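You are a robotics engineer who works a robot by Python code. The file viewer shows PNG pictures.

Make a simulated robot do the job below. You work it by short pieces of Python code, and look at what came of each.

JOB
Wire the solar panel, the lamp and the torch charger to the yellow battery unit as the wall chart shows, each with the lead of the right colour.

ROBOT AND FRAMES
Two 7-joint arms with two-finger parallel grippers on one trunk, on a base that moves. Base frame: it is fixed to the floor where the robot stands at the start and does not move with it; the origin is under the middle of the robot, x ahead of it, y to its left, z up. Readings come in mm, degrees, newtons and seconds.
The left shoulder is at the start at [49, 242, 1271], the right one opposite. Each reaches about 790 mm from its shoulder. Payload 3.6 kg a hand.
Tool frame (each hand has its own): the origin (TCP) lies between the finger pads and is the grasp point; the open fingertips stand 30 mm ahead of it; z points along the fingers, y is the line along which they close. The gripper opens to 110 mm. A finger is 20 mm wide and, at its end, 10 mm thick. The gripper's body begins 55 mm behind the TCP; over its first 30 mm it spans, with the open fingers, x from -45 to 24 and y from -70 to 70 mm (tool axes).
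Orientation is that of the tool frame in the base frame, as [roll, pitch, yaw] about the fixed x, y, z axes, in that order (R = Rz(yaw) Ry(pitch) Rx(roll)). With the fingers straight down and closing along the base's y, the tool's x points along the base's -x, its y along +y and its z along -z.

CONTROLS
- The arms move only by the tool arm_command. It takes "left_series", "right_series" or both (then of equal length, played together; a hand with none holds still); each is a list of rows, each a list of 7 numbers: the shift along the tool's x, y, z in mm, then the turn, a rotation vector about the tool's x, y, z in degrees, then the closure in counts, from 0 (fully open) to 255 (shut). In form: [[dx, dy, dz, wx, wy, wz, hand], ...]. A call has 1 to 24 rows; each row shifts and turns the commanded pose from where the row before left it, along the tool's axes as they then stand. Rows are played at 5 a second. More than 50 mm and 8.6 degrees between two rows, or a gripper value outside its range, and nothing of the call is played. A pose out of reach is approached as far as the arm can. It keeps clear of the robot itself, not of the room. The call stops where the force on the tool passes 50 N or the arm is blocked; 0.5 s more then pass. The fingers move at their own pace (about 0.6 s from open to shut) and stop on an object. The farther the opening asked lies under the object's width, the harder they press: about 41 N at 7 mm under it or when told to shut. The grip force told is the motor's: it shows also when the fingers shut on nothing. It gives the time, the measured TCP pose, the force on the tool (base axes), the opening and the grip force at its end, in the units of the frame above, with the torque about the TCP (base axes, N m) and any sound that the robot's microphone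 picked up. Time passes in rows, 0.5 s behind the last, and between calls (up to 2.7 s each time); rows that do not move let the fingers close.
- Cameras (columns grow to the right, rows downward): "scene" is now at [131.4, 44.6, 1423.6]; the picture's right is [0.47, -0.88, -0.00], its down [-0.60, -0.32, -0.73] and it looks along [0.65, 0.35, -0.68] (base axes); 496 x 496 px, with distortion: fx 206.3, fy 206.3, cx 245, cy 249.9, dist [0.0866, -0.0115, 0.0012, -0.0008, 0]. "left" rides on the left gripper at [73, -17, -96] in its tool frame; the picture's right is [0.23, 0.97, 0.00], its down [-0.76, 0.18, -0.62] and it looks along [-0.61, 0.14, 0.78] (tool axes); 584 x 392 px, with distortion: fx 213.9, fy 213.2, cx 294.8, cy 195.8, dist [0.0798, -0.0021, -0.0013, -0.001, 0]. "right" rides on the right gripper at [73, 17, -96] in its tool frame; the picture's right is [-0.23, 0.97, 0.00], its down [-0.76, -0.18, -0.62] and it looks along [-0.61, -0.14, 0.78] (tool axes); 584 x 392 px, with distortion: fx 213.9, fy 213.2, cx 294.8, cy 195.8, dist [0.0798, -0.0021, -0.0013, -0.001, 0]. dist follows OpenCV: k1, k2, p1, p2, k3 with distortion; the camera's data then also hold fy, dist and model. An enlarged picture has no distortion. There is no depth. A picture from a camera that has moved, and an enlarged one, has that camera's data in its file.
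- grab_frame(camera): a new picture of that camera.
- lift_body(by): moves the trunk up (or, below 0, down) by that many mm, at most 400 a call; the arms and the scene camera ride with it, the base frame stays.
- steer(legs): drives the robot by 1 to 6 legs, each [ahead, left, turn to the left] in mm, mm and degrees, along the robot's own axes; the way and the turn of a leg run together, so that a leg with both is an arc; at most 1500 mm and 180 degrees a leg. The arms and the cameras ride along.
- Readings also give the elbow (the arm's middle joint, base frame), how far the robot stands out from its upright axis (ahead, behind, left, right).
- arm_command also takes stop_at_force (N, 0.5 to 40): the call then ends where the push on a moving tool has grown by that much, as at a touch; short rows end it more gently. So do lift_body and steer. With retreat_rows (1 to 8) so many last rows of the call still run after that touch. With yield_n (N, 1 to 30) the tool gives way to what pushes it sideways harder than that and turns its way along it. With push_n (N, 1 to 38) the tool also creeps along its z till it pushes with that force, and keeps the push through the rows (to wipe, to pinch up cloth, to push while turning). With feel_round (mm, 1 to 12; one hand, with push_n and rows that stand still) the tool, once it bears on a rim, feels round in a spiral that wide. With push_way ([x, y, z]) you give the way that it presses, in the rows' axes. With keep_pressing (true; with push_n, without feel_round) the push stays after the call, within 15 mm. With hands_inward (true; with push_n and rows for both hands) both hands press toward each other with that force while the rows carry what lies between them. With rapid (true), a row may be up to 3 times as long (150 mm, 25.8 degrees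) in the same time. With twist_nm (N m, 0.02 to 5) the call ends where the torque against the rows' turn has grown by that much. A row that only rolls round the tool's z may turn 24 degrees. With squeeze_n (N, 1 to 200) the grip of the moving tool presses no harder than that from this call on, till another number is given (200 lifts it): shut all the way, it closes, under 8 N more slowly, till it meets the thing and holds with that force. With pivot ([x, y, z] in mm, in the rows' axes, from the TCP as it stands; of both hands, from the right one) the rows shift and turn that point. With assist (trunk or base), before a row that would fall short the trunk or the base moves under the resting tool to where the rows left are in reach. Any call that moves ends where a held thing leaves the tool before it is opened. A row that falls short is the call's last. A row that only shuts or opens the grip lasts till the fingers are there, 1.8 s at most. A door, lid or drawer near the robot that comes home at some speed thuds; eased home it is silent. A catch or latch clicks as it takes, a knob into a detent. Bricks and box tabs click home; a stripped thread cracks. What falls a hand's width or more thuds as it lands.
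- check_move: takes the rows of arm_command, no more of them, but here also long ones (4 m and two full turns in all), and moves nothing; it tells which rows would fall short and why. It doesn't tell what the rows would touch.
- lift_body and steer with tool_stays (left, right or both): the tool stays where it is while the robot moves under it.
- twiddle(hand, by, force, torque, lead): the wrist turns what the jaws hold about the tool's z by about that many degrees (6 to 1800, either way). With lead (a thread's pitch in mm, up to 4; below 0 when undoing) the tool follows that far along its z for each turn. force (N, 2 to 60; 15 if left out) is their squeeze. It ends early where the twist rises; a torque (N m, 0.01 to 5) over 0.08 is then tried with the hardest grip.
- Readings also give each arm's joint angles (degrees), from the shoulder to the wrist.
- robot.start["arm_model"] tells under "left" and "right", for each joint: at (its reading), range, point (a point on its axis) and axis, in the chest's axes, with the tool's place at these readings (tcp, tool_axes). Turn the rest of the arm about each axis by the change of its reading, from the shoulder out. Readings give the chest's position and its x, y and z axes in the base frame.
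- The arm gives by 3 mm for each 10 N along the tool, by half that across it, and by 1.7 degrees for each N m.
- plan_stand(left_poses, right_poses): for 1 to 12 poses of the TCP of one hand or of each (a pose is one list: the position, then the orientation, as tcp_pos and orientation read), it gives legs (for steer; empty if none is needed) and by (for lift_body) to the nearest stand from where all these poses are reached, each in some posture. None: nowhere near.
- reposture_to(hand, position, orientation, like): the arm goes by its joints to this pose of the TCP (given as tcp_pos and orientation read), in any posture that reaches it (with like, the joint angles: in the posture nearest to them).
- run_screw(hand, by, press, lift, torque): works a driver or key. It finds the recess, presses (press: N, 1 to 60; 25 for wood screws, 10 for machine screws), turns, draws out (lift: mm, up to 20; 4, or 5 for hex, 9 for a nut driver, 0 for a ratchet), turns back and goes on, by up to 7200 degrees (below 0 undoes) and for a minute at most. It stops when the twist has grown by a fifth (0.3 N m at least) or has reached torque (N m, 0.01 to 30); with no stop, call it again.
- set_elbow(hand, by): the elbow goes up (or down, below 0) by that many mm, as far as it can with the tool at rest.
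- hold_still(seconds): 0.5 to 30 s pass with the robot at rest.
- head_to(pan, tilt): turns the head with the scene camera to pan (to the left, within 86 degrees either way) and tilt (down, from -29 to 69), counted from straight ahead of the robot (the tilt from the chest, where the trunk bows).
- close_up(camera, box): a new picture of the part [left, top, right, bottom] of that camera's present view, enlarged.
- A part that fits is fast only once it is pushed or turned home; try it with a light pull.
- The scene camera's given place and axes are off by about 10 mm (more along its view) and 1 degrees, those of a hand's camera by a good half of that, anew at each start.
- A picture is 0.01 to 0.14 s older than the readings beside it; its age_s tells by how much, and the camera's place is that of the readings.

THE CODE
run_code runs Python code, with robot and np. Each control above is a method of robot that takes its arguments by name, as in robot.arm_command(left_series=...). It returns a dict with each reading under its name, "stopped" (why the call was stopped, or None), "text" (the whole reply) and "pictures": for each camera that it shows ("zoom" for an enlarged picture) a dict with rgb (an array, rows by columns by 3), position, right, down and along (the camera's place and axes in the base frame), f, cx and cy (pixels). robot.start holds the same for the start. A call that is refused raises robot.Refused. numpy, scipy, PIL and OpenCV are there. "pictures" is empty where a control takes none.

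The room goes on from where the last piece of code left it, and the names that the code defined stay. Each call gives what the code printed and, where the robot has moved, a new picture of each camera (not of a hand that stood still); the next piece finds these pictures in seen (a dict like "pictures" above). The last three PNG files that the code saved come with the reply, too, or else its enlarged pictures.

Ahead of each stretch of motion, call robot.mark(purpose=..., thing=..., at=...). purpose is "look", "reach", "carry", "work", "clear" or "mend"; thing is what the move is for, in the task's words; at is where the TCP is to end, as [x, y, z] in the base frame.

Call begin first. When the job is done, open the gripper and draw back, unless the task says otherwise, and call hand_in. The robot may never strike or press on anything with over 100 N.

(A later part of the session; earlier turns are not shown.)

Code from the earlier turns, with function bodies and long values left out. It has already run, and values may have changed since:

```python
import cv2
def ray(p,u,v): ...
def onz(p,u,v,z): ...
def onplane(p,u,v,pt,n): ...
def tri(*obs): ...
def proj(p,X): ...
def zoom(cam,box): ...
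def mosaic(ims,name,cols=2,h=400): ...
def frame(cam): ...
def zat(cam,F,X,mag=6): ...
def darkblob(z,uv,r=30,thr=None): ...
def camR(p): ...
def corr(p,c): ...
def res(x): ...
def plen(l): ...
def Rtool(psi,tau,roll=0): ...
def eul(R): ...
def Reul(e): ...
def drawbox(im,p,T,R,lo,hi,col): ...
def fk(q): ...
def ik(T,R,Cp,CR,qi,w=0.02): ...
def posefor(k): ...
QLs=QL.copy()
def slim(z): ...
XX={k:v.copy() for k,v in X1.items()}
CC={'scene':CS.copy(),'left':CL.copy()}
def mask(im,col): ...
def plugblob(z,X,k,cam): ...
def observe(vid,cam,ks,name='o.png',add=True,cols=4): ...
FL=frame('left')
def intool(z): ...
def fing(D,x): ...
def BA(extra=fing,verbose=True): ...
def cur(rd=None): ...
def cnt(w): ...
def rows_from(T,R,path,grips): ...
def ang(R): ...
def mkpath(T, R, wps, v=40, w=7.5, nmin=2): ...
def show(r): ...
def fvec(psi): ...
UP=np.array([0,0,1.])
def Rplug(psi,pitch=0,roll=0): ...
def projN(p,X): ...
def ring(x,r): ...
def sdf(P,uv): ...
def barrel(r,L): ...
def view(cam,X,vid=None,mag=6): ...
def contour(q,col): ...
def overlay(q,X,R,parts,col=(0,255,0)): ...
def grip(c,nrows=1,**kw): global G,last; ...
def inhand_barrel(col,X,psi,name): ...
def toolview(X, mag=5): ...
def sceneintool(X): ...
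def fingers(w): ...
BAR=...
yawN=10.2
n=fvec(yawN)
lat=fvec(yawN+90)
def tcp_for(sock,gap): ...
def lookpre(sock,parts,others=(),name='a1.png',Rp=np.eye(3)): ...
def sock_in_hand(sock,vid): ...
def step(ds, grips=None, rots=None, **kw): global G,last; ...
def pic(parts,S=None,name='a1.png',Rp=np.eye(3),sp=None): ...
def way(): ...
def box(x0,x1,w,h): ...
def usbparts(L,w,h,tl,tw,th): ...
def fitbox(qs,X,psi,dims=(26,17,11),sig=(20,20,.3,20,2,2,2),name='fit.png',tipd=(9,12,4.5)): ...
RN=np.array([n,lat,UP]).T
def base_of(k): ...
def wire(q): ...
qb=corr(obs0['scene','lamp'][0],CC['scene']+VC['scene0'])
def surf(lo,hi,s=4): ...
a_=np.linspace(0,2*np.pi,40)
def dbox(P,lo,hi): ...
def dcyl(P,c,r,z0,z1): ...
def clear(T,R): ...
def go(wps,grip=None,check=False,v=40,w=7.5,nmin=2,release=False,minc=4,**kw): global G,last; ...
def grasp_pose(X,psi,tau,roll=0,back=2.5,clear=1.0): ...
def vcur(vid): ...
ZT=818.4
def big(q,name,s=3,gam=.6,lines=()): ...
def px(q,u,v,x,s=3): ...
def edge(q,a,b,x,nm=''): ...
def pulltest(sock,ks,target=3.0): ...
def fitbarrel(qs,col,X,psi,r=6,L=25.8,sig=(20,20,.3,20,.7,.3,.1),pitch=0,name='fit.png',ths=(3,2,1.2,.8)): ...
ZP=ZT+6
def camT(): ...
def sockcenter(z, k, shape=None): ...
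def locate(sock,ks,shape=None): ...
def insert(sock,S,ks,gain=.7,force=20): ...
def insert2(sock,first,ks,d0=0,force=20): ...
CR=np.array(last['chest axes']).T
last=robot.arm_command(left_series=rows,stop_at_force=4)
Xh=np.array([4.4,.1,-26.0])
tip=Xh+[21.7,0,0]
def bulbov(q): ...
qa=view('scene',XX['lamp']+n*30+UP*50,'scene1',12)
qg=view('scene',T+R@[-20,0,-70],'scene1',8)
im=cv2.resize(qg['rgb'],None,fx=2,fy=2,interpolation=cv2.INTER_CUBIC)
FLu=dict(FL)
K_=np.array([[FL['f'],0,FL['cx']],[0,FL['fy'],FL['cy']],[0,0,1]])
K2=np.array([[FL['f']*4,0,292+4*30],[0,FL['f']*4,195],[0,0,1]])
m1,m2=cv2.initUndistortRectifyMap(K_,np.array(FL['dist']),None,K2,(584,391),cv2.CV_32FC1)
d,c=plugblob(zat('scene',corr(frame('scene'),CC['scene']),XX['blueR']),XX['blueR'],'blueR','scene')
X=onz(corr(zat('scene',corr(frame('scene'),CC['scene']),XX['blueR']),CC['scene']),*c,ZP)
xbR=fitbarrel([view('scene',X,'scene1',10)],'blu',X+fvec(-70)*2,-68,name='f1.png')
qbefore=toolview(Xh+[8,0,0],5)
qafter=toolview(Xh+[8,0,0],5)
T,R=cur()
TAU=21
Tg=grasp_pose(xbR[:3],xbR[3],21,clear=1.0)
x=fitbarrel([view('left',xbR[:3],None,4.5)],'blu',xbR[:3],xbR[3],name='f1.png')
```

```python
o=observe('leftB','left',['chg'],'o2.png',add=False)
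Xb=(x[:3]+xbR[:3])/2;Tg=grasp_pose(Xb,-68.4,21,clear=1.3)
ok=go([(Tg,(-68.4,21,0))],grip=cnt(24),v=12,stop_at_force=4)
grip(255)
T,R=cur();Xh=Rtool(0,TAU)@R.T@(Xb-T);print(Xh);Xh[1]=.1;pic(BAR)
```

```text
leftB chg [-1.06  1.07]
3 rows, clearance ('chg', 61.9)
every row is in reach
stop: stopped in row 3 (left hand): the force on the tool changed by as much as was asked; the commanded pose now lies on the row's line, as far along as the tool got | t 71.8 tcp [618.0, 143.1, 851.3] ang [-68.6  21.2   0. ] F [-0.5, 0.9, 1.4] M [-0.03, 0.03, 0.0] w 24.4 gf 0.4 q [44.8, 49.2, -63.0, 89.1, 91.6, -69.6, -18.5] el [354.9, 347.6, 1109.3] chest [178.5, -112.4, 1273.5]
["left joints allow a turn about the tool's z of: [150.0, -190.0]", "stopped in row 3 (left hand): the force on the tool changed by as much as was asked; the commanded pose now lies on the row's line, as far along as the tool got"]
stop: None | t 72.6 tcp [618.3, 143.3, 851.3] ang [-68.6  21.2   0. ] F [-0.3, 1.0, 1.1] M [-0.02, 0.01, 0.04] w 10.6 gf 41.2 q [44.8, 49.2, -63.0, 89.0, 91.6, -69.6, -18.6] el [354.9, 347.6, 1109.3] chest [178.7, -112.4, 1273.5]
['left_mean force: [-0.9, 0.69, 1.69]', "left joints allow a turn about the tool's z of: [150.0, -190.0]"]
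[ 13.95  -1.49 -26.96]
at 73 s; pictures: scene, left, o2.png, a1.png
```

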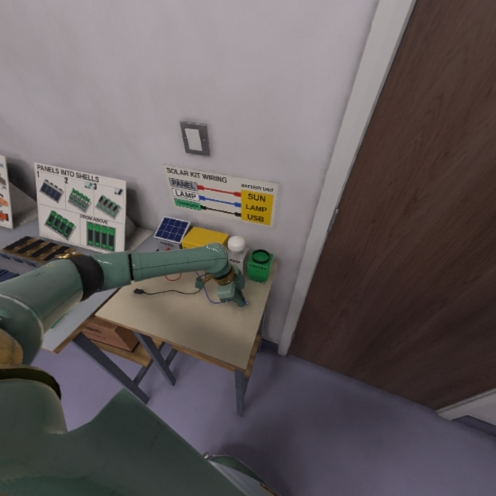

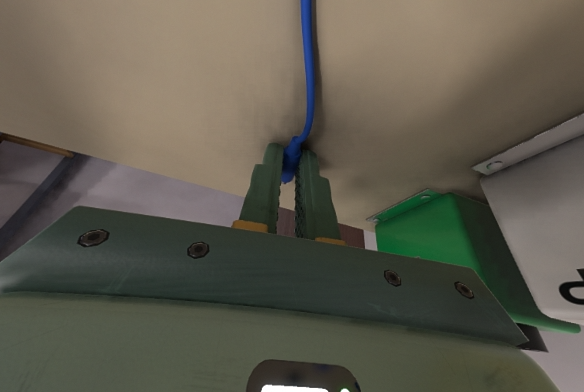

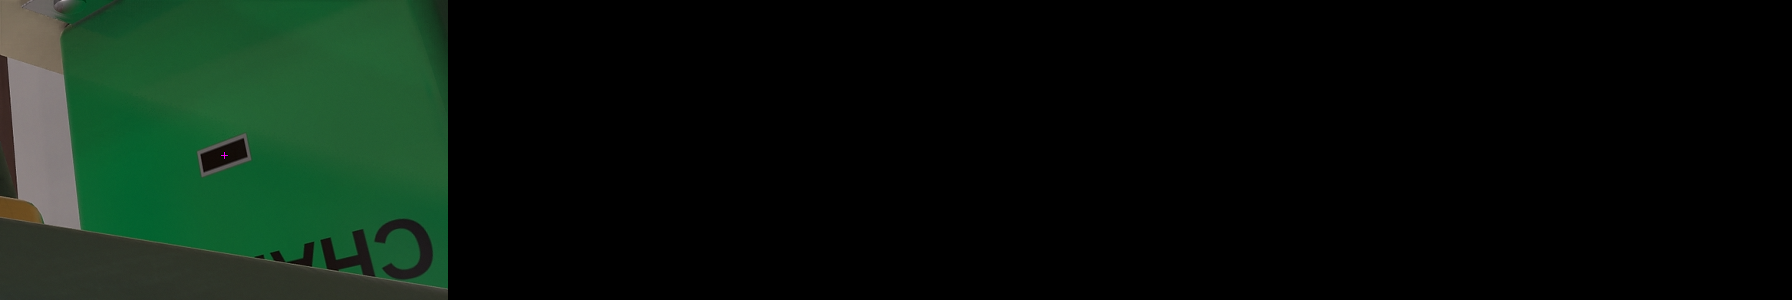

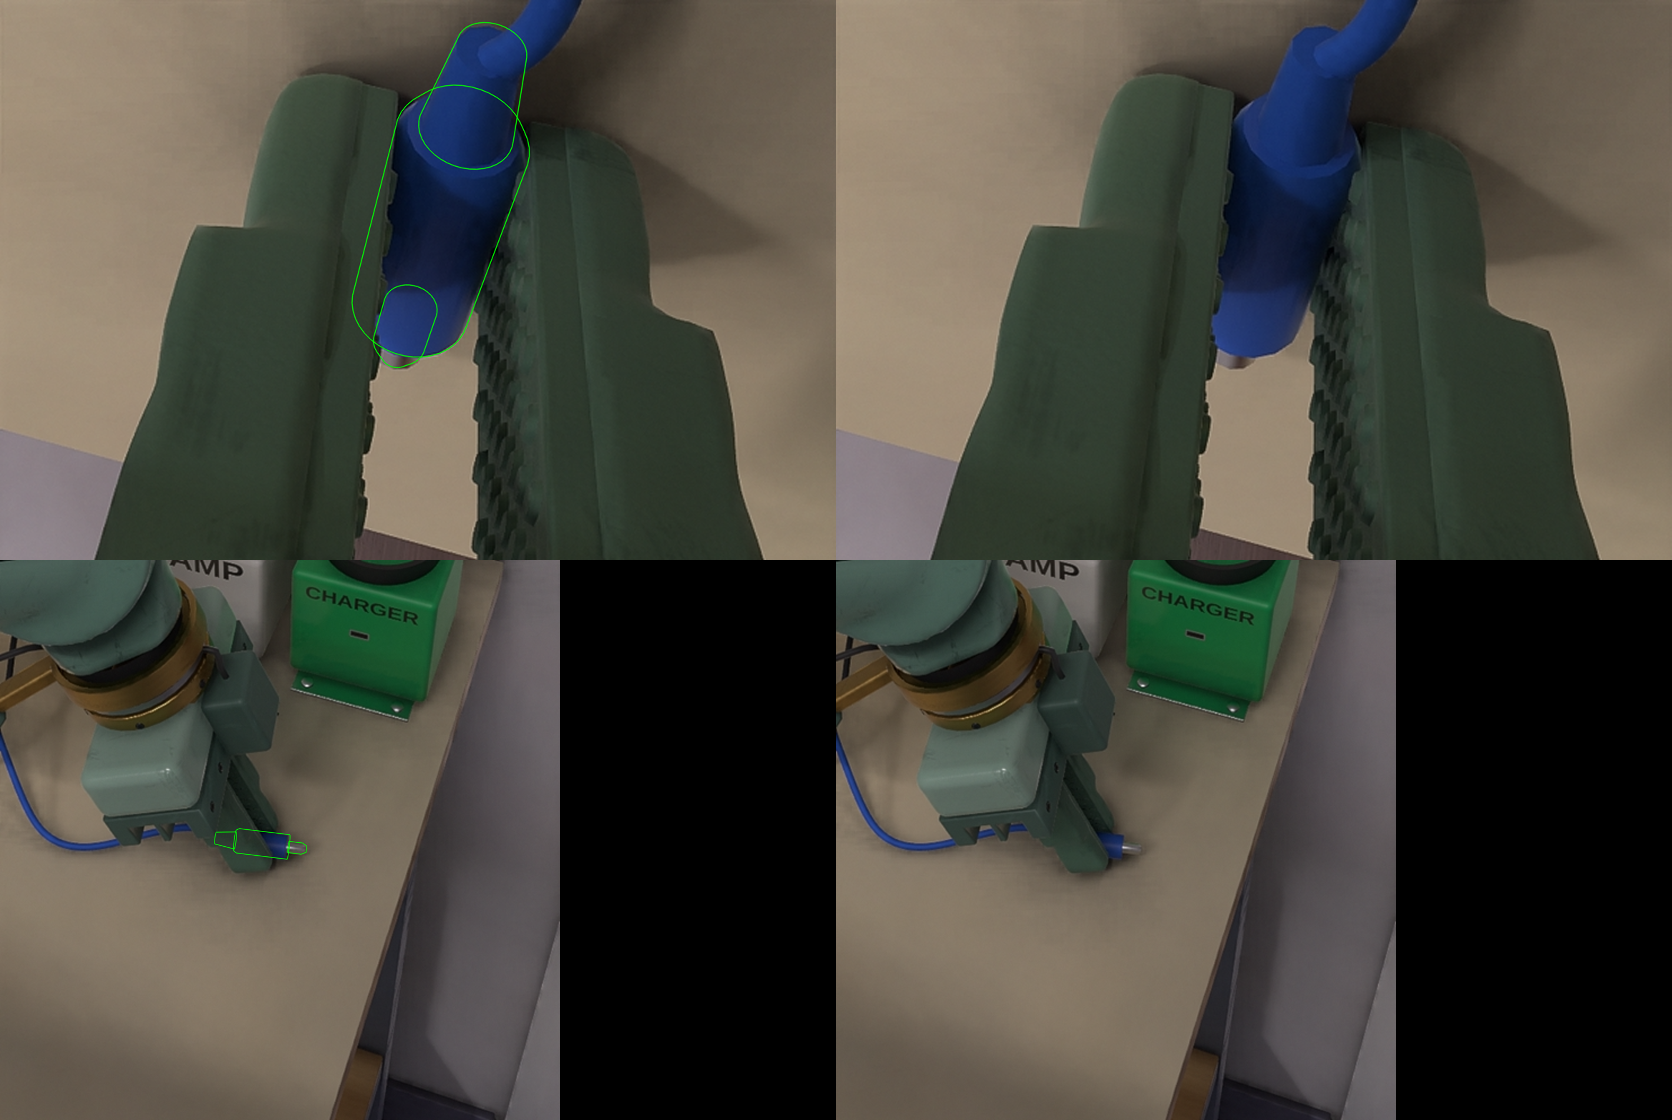

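```python
Xh=np.array([13.5,.1,-26.55]);tip=Xh+[21.7,0,-.1];T,R=cur();Tp=tcp_for('lamp',7)+UP*.5;print(clear(tcp_for('lamp',-9),Rtool(yawN,20)))
robot.mark(purpose='carry',thing='blue lead to the lamp',at=[float(a) for a in Tp])
ok=go([(T+[3,8,18],(-58,21,0)),(Tp-n*18-lat*8,(0,21,0)),(Tp,(yawN,21.3,0))],v=25,w=8)
S,ob=locate('lamp',['lamp','chg']);pic(BAR,S)
qs=view('scene',np.array([590,330,830.]),'scene1',3.2);mosaic([qs['rgb']],'s.png',1,900)
```

```text
('bulb', 8.7)
11 rows, clearance ('bulb', 26.3)
every row is in reach
stop: None | t 75.1 tcp [681.9, 221.2, 891.6] ang [10.43 21.3  -0.19] F [-0.7, 1.1, -0.4] M [0.0, -0.02, -0.01] w 10.6 gf 41.1 q [47.4, 48.5, -58.1, 89.3, 68.1, -81.1, 71.4] el [363.4, 347.8, 1117.3] chest [180.3, -110.9, 1273.2]
["left joints allow a turn about the tool's z of: [250.0, -160.0]"]
err [-0.58 -0.17  0.98] [ 0.21  0.03 -0.13]
socket in hand [ 42.29   1.02 -27.22] minus tip [ 7.09  0.92 -0.57] normal deg [-0.2  -0.34] res [-0.52 -1.36  0.16  1.06 -1.91 -1.59  1.01  0.41 -0.25 -0.66]
at 75 s; pictures: scene, left, a1.png, s.png
```

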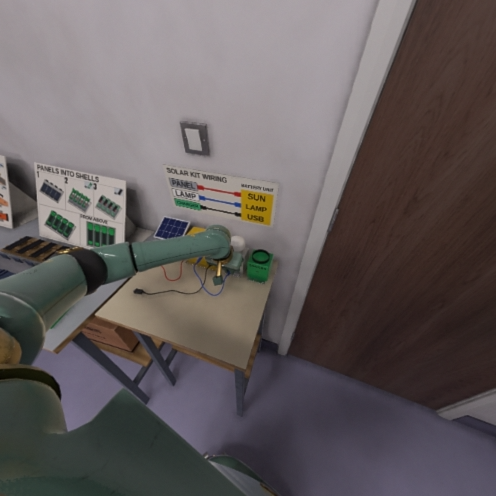

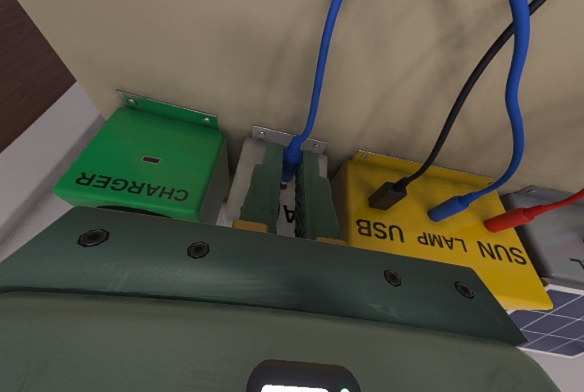

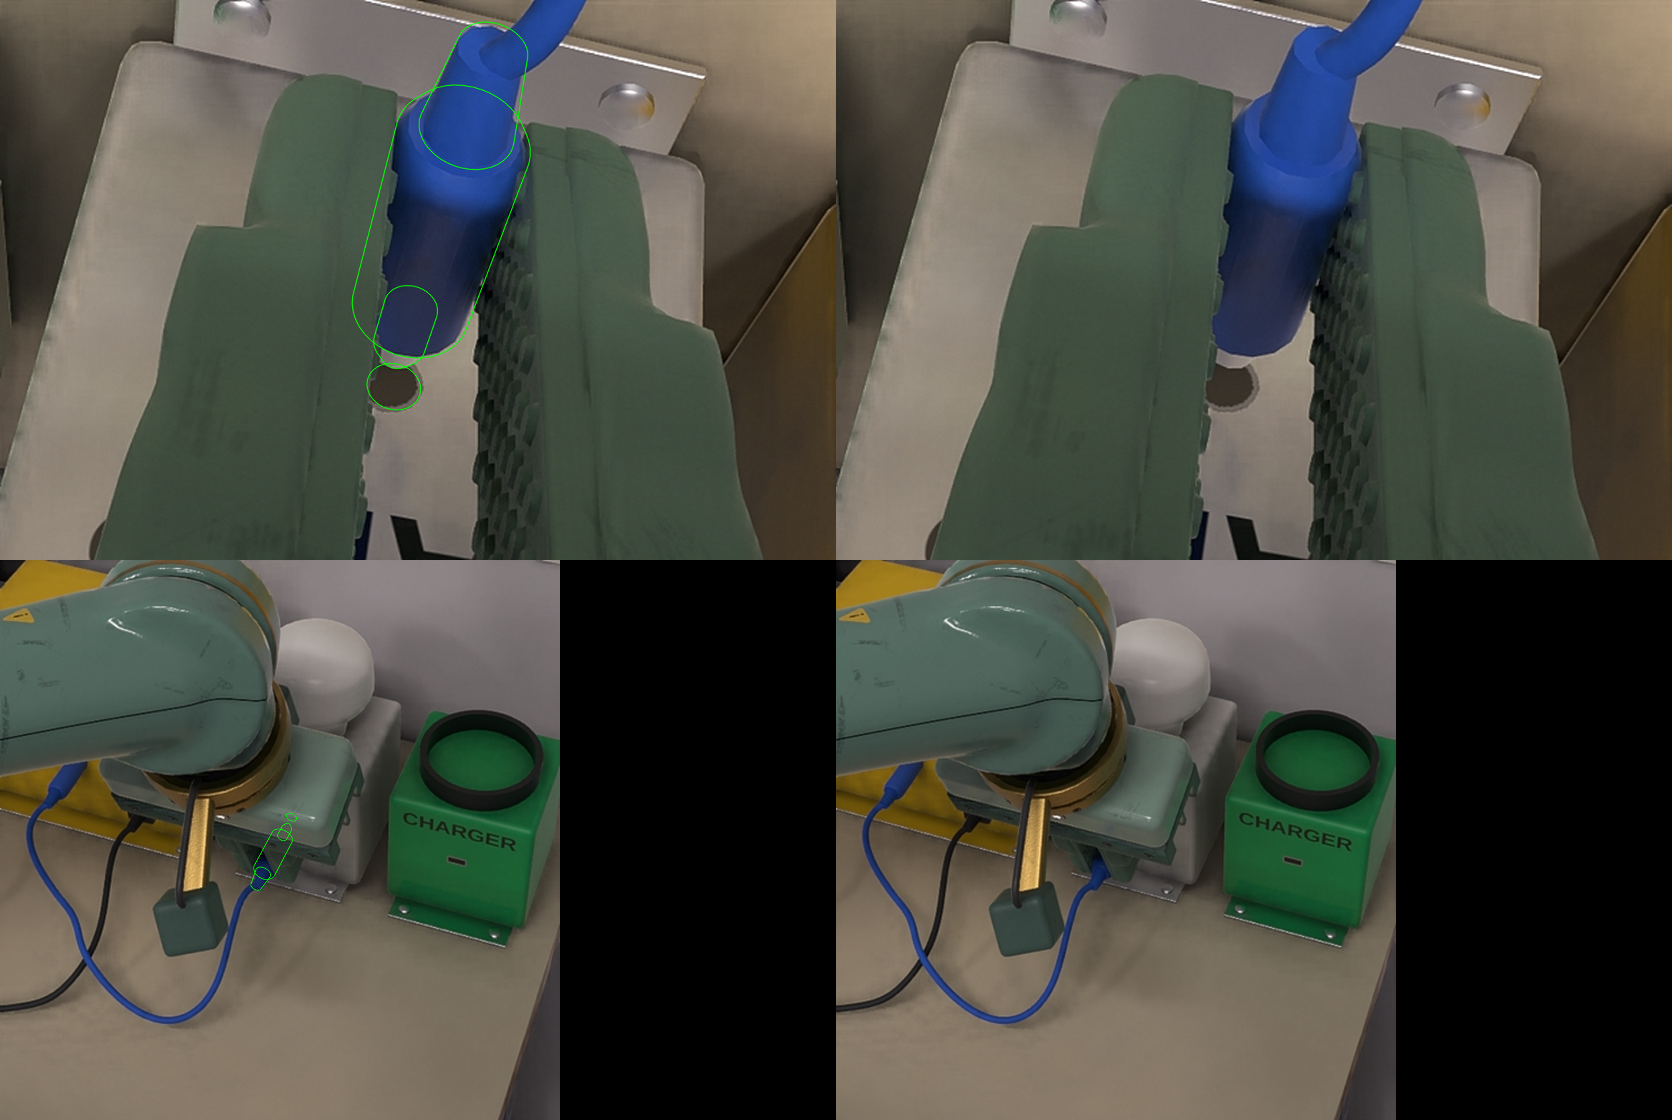

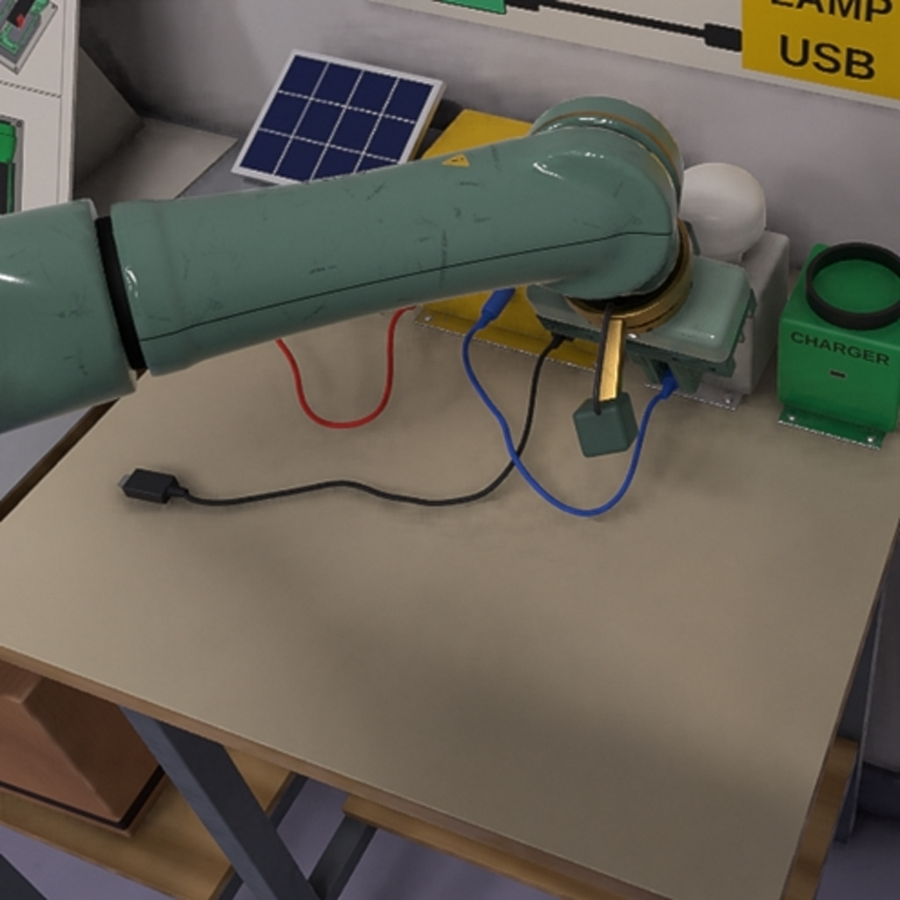

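```python
robot.mark(purpose='work',thing='blue lead into the lamp',at=[float(a) for a in tcp_for('lamp',-9)])
step([(3.4,.5,-.1),(3.4,0,0)],stop_at_force=7)
S,ob=locate('lamp',['chg']);pic(BAR,S)
```

```text
stop: None | t 75.9 tcp [686.3, 223.1, 890.6] ang [10.26 21.2  -0.09] F [0.1, -0.2, 0.6] M [-0.02, -0.01, 0.03] w 10.6 gf 40.9 q [47.9, 47.6, -58.0, 87.3, 68.2, -80.5, 69.8] el [369.1, 343.2, 1115.0] chest [180.2, -110.9, 1273.2]
["left joints allow a turn about the tool's z of: [250.0, -160.0]"]
socket in hand [ 37.27  -0.36 -26.75] minus tip [ 2.07 -0.46 -0.1 ] normal deg [-0.01 -0.2 ] res [ 0.14 -0.13  0.73 -0.72  0.37  0.13  0.19  0.12]
at 76 s; pictures: scene, left, a1.png
```

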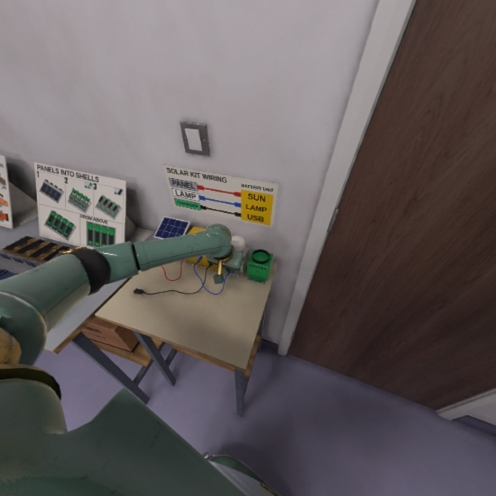

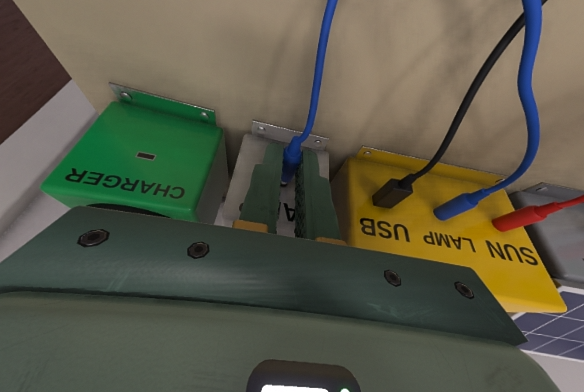

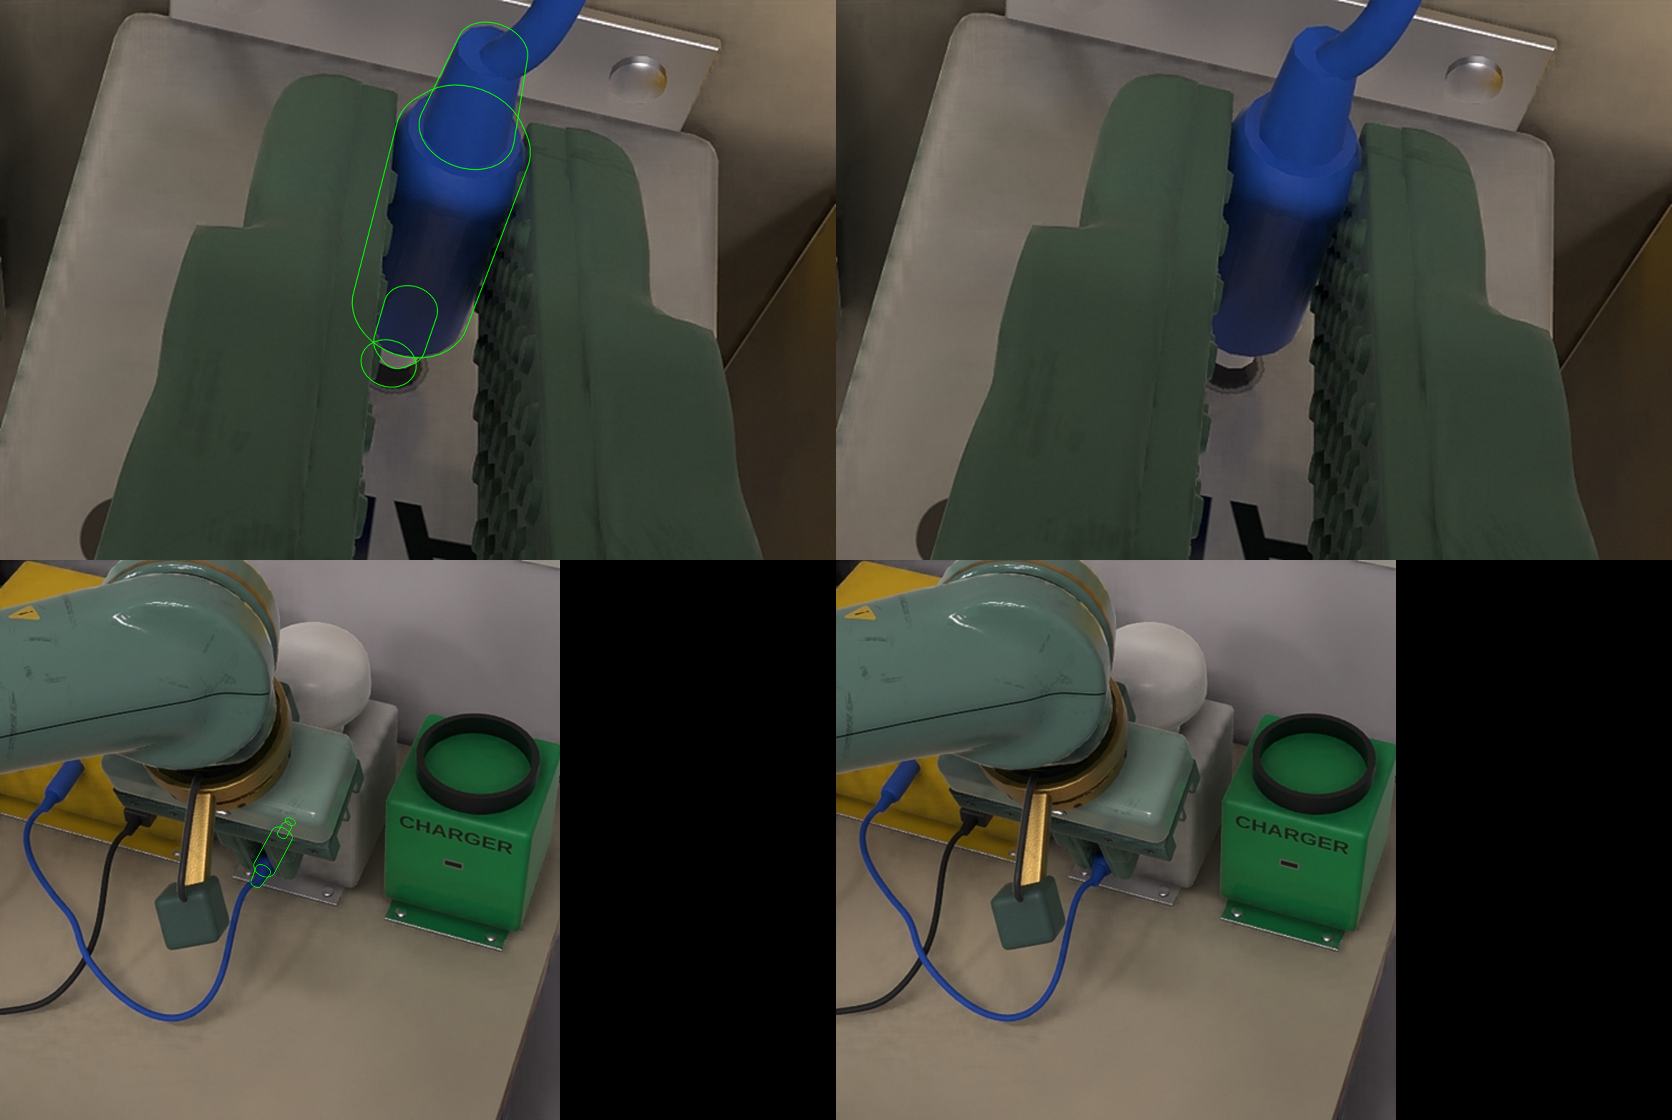

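```python
T0=cur()[0]
step([(2,.1,.5),(2.2,0,0),(2.2,0,0)],stop_at_force=11)
S,ob=locate('lamp',['chg'])
if (S-tip)[0]<-1.2:
    step([(0,0,0)]*5,push_n=20,push_way=way());S,ob=locate('lamp',['chg'])
pic(BAR,S)
```

```text
stop: None | t 76.8 tcp [691.5, 223.9, 891.5] ang [10.26 21.   -0.09] F [-4.6, -1.6, -0.4] M [-0.03, 0.16, 0.03] w 10.6 gf 41.3 q [48.4, 47.0, -58.0, 85.9, 68.8, -80.7, 69.0] el [368.5, 342.1, 1118.9] chest [178.3, -111.4, 1274.7]
["left joints allow a turn about the tool's z of: [250.0, -110.0]"]
socket in hand [ 33.82  -0.62 -27.33] minus tip [-1.38 -0.72 -0.68] normal deg [ 0.02 -0.01] res [-0.07 -0.3  -0.35 -1.61 -0.55  0.33 -0.14  0.2 ]
stop: None | t 78.2 tcp [698.1, 226.4, 891.8] ang [10.26 20.5  -0.09] F [-10.7, -1.3, -0.1] M [0.01, 0.29, 0.04] w 10.6 gf 40.7 q [49.3, 45.8, -57.9, 83.5, 69.4, -80.7, 67.4] el [375.1, 336.0, 1117.1] chest [178.1, -111.9, 1273.5]
['left_mean force: [-8.94, -1.74, -0.45]', "left joints allow a turn about the tool's z of: [240.0, -110.0]", 'heard: snap']
socket in hand [ 25.51   0.33 -26.24] minus tip [-9.69  0.23  0.41] normal deg [0.04 0.45] res [ 0.02  0.08  0.1   0.4   0.16 -0.08  0.04 -0.05]
at 78 s; pictures: scene, left, a1.png
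```

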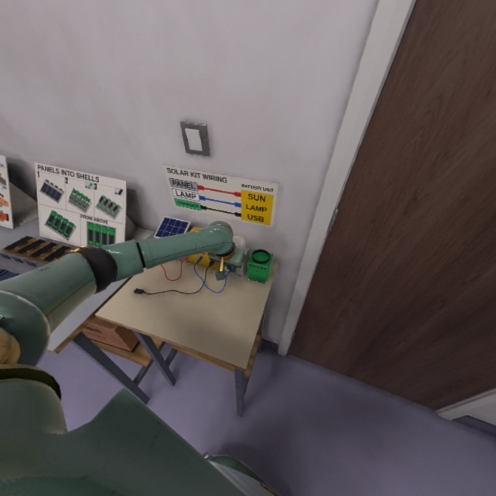

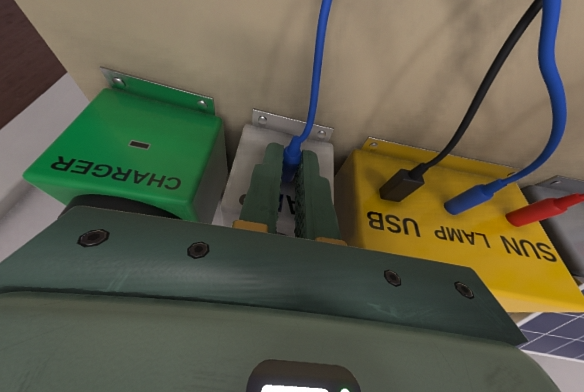

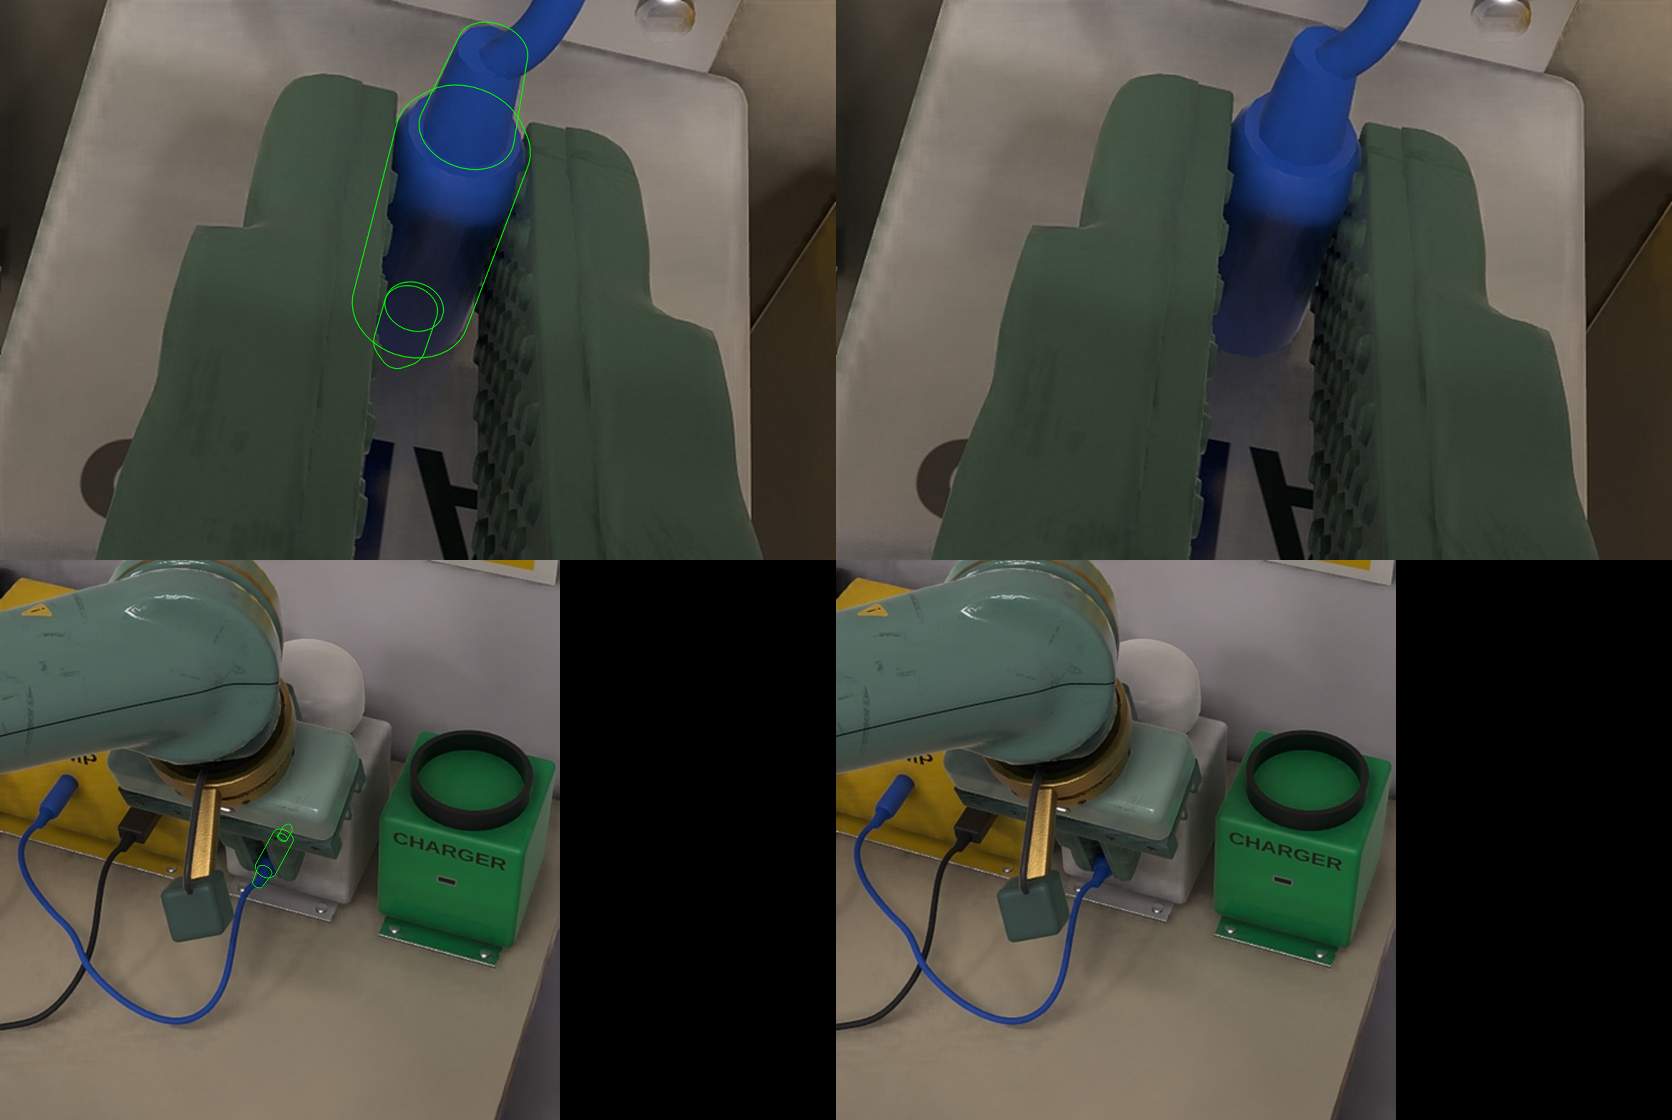

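```python
qbefore=toolview(Xh+[8,0,0],5)
S,ob=pulltest('lamp',['chg'],3.0)
qafter=toolview(Xh+[8,0,0],5);mosaic([qbefore['rgb'],qafter['rgb']],'a1.png',2,560)
z=zat('scene',corr(frame('scene'),CC['scene']),XX['blkL']);d,c=plugblob(z,XX['blkL'],'blkL','scene');X=onz(corr(z,CC['scene']),*c,ZT+4.5);print(X)
xc=fitbox([view('scene',X,'scene1',12)],X+fvec(110)*2,110,dims=(26.4,16,9),sig=(20,20,.1,20,.3,.3,.3),tipd=(7,8.4,2.6),name='f1.png')
QL=QLs.copy();QL[6]=[-400,400];Cp=np.array(last['chest position'])
for dx,dy in[(0,0),(0,100),(0,160),(0,220),(20,200),(0,260)]:
    for X_,ps in((grasp_pose(xc[:3],xc[3],8),xc[3]),(XX['chg']-n*19+UP*28,yawN)):
        q,e,el=ik(X_,Rtool(ps,8),Cp+[dx,dy,0],CR,np.array([55,55,-70,85,90,-80,110.]));print(dx,dy,q.round(),round(e,2),el.round())
QL=QLs.copy()
```

```text
stop: None | t 79.0 tcp [697.8, 226.3, 891.5] ang [10.24 21.1   0.09] F [3.8, -0.6, -2.5] M [-0.02, -0.04, -0.04] w 10.6 gf 40.8 q [48.9, 46.3, -57.8, 84.6, 68.6, -80.4, 68.1] el [372.6, 339.5, 1114.3] chest [180.6, -110.1, 1272.8]
['left_mean force: [3.65, 0.0, -2.29]', "left joints allow a turn about the tool's z of: [240.0, -110.0]"]
socket in hand [ 25.94   0.03 -26.71] minus tip [-9.26 -0.07 -0.06] normal deg [ 0.09 -0.2 ] res [ 0.11 -0.08  0.57 -0.44  0.3   0.07  0.14  0.08]
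[489.56 467.43 822.9 ]
fit [488.73 469.87 822.9  107.36  26.58  15.22   8.99] [(217, 0.8)]
0 0 [ 42.  78. -72.  83.  94. -69. 136.] 0.0 [ 262.  432. 1205.]
0 0 [ 67.  32. -78.  68.  89. -87.  73.] 0.0 [ 452.  270. 1147.]
0 100 [ 41.  76. -72. 100.  86. -77. 160.] 0.0 [ 270.  527. 1193.]
0 100 [ 72.  19. -87.  63.  91. -86.  82.] 0.0 [ 481.  308. 1156.]
0 160 [ 45.  71. -76. 107.  83. -83. 173.] 0.0 [ 288.  578. 1180.]
0 160 [ 74.  10. -91.  57.  92. -84.  85.] 0.0 [ 492.  318. 1161.]
0 220 [ 46.  65. -77. 111.  83. -91. 185.] 0.0 [ 309.  622. 1158.]
0 220 [ 73.  -1. -88.  45.  90. -86.  85.] 0.0 [ 490.  317. 1156.]
20 200 [ 44.  70. -78. 113.  81. -87. 183.] 0.0 [ 311.  614. 1172.]
20 200 [ 76.   7. -96.  59.  94. -83.  92.] 0.0 [ 516.  338. 1167.]
0 260 [ 47.  60. -77. 113.  83. -96. 193.] 0.0 [ 326.  647. 1141.]
0 260 [ 71. -11. -82.  32.  86. -86.  81.] 0.01 [ 478.  304. 1155.]
at 79 s; pictures: scene, a1.png, f1.png
```

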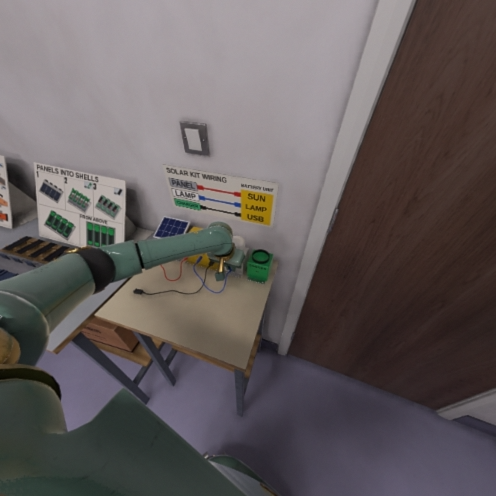

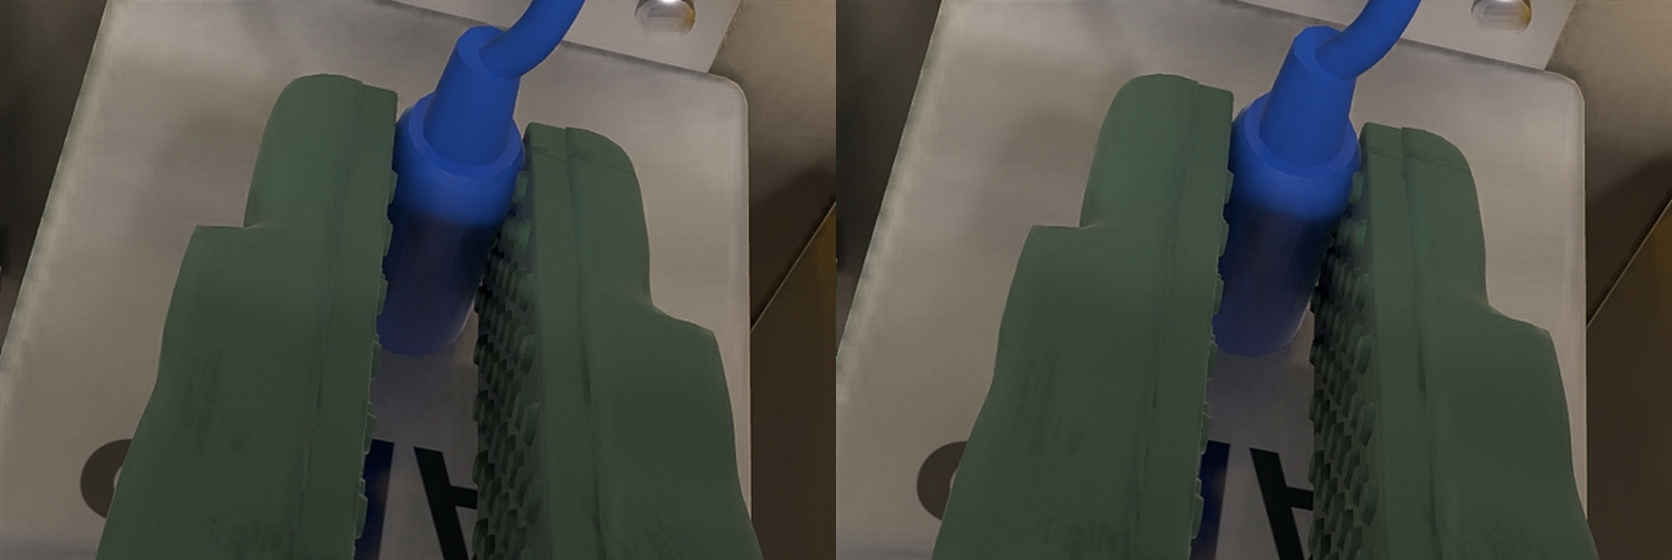

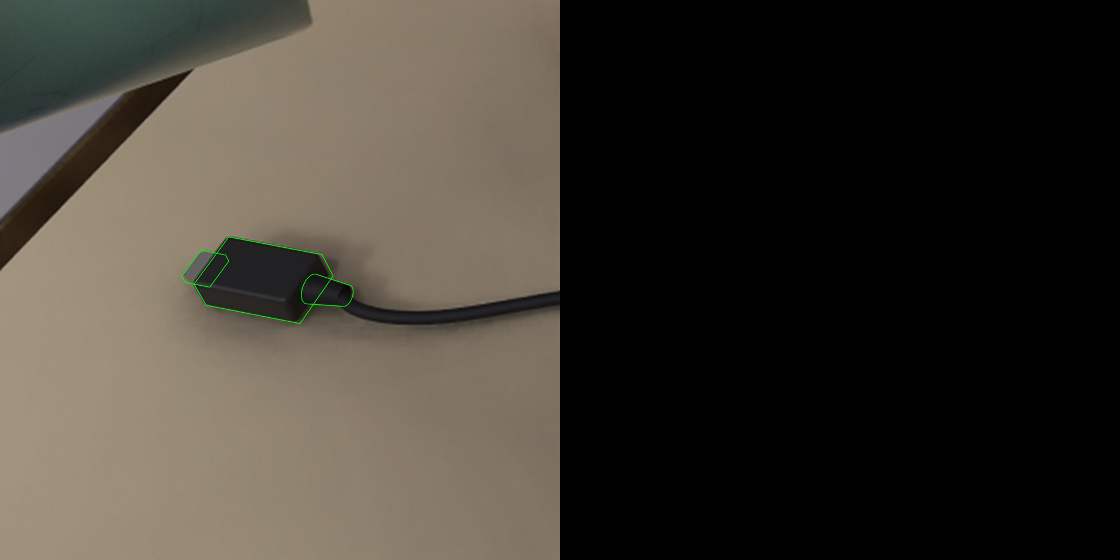

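```python
T,R=cur();robot.mark(purpose='clear',thing='blue lead',at=[float(a) for a in T])
grip(cnt(29));TAU=8
print([clear(XX['chg']-n*19+UP*28,Rtool(yawN,t)) for t in(2,8)])
Tg=grasp_pose(xc[:3],xc[3],8,clear=1.2)
robot.mark(purpose='reach',thing='black lead',at=[float(a) for a in Tg])
go([(T+UP*22-n*14,(yawN+2,21,0)),([580,350,922],(60,13,0)),(Tg+[14,-18,40],(xc[3]-7,8,0)),(Tg+UP*22,(xc[3],8,0))],v=34,w=8)
USBC=usbparts(26.4,16,9,7,8.4,2.6)
q1=view('left',xc[:3],None,5);mosaic([overlay(q1,xc[:3],Rplug(xc[3]),USBC),q1['rgb']],'a1.png',2,586)
qs=view('scene',np.array([650,300,840.]),'scene1',3.6);mosaic([qs['rgb']],'s.png',1,900)
```

```text
stop: None | t 80.0 tcp [697.7, 226.4, 890.8] ang [10.34 21.1   0.09] F [0.7, 0.4, 0.0] M [0.01, -0.02, -0.03] w 29.6 gf 0.1 q [48.9, 46.3, -57.8, 84.5, 68.7, -80.6, 68.1] el [375.4, 338.2, 1116.6] chest [178.3, -112.9, 1272.9]
['left_mean force: [0.92, 0.15, -0.51]', "left joints allow a turn about the tool's z of: [240.0, -110.0]"]
[('bulb', 18.0), ('bulb', 22.2)]
14 rows, clearance ('bulb', 20.2)
every row is in reach
stop: None | t 83.3 tcp [488.1, 460.9, 872.8] ang [107.59   7.8   -0.1 ] F [0.6, -0.2, 0.8] M [0.01, -0.02, 0.01] w 29.6 gf 0.1 q [28.7, 80.2, -54.3, 87.1, 94.1, -74.5, 138.1] el [244.4, 433.0, 1207.9] chest [178.3, -112.9, 1272.9]
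["left joints allow a turn about the tool's z of: [310.0, -30.0]"]
err [-3.53 -2.01  0.21] [ 0.12 -0.24 -0.1 ]
at 83 s; pictures: scene, left, a1.png, s.png
```

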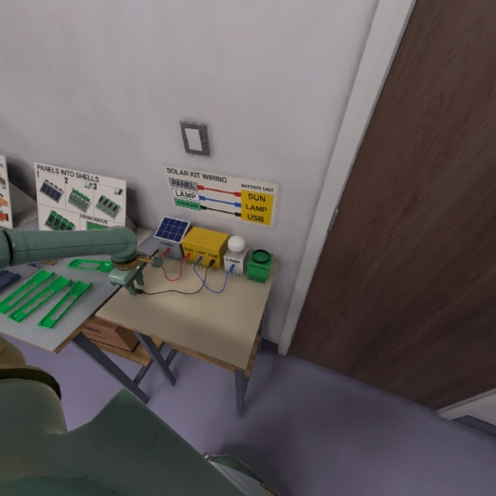

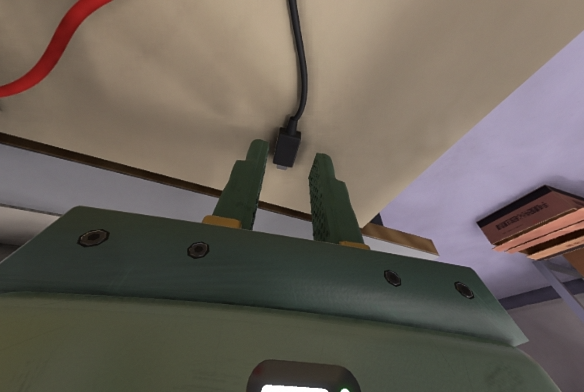

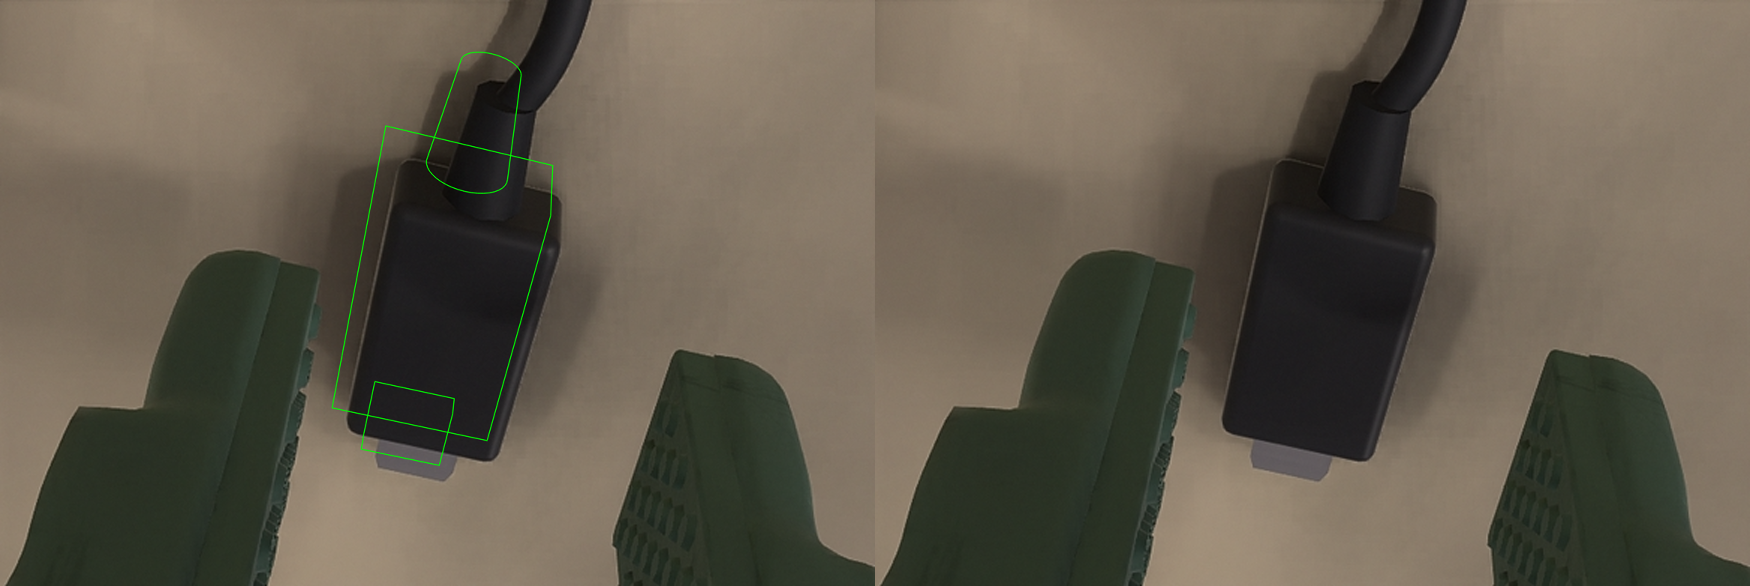

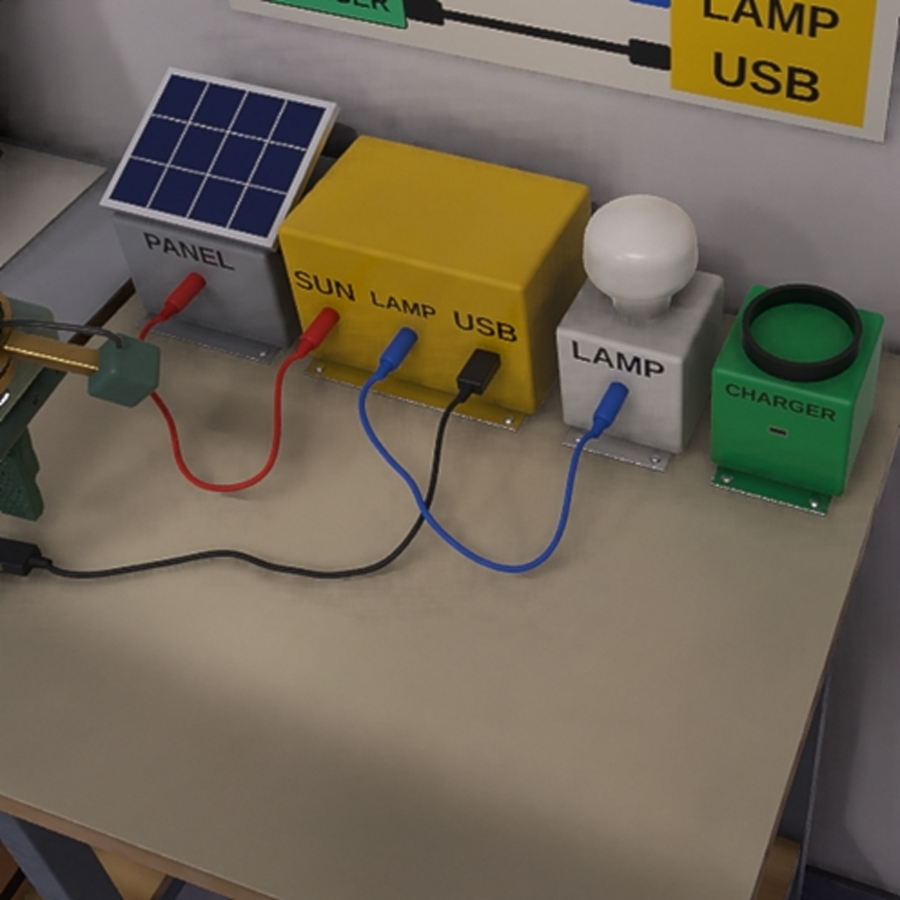

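```python
s_=586/391
C=np.array([onz(q1,u/s_,v/s_,ZT+9+.8) for u,v in[(394,201),(562,243),(496,463),(346,432)]]);d=C[2]+C[3]-C[0]-C[1];ps=np.degrees(np.arctan2(d[1],d[0]));print(C.mean(0),ps,[np.linalg.norm(C[i]-C[i-1]).round(1) for i in range(4)],cur()[0]-camT())
off=cur()[0]-camT();off[2]=0
Xc=np.r_[C.mean(0)[:2],ZT+4.5]+off;ps=(ps+xc[3])/2;Tg=grasp_pose(Xc,ps,8,clear=1.3)
ok=go([(Tg+UP*11,(ps,8,0)),(Tg,(ps,8,0))],grip=cnt(26),v=12,stop_at_force=4)
T,R=cur();print(T[2])
if T[2]<853.2: grip(255)
T,R=cur();Xh=Rtool(0,TAU)@R.T@(Xc-T);print(Xh);Xh[1]=0;pic(USBC)
```

```text
[486.45 471.23 828.2 ] 107.05790322662024 [np.float64(26.8), np.float64(15.6), np.float64(26.4), np.float64(15.6)] [ 0.83 -0.88 -0.05]
3 rows, clearance ('pv', 118.2)
every row is in reach
stop: None | t 84.6 tcp [490.8, 464.4, 850.1] ang [107.49   7.8   -0.1 ] F [0.6, 0.2, 3.2] M [0.01, 0.06, 0.0] w 25.5 gf 0.1 q [28.2, 76.9, -54.6, 82.8, 92.3, -72.9, 135.9] el [252.5, 426.9, 1192.6] chest [178.3, -112.9, 1272.9]
["left joints allow a turn about the tool's z of: [300.0, -30.0]"]
err [ 0.73  0.65 -0.69] [ 0.21 -0.16 -0.06]
850.1143529967565
stop: None | t 85.6 tcp [491.3, 464.2, 850.1] ang [107.29   8.1   -0.1 ] F [0.2, -0.4, 0.4] M [-0.02, 0.0, 0.01] w 14.8 gf 40.9 q [28.4, 76.7, -54.6, 82.8, 92.0, -73.3, 136.0] el [254.4, 425.8, 1191.4] chest [178.2, -112.9, 1272.9]
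['left_mean force: [-0.31, -0.25, 1.35]', "left joints allow a turn about the tool's z of: [300.0, -30.0]"]
[  6.11   1.15 -27.41]
at 86 s; pictures: scene, left, a1.png
```

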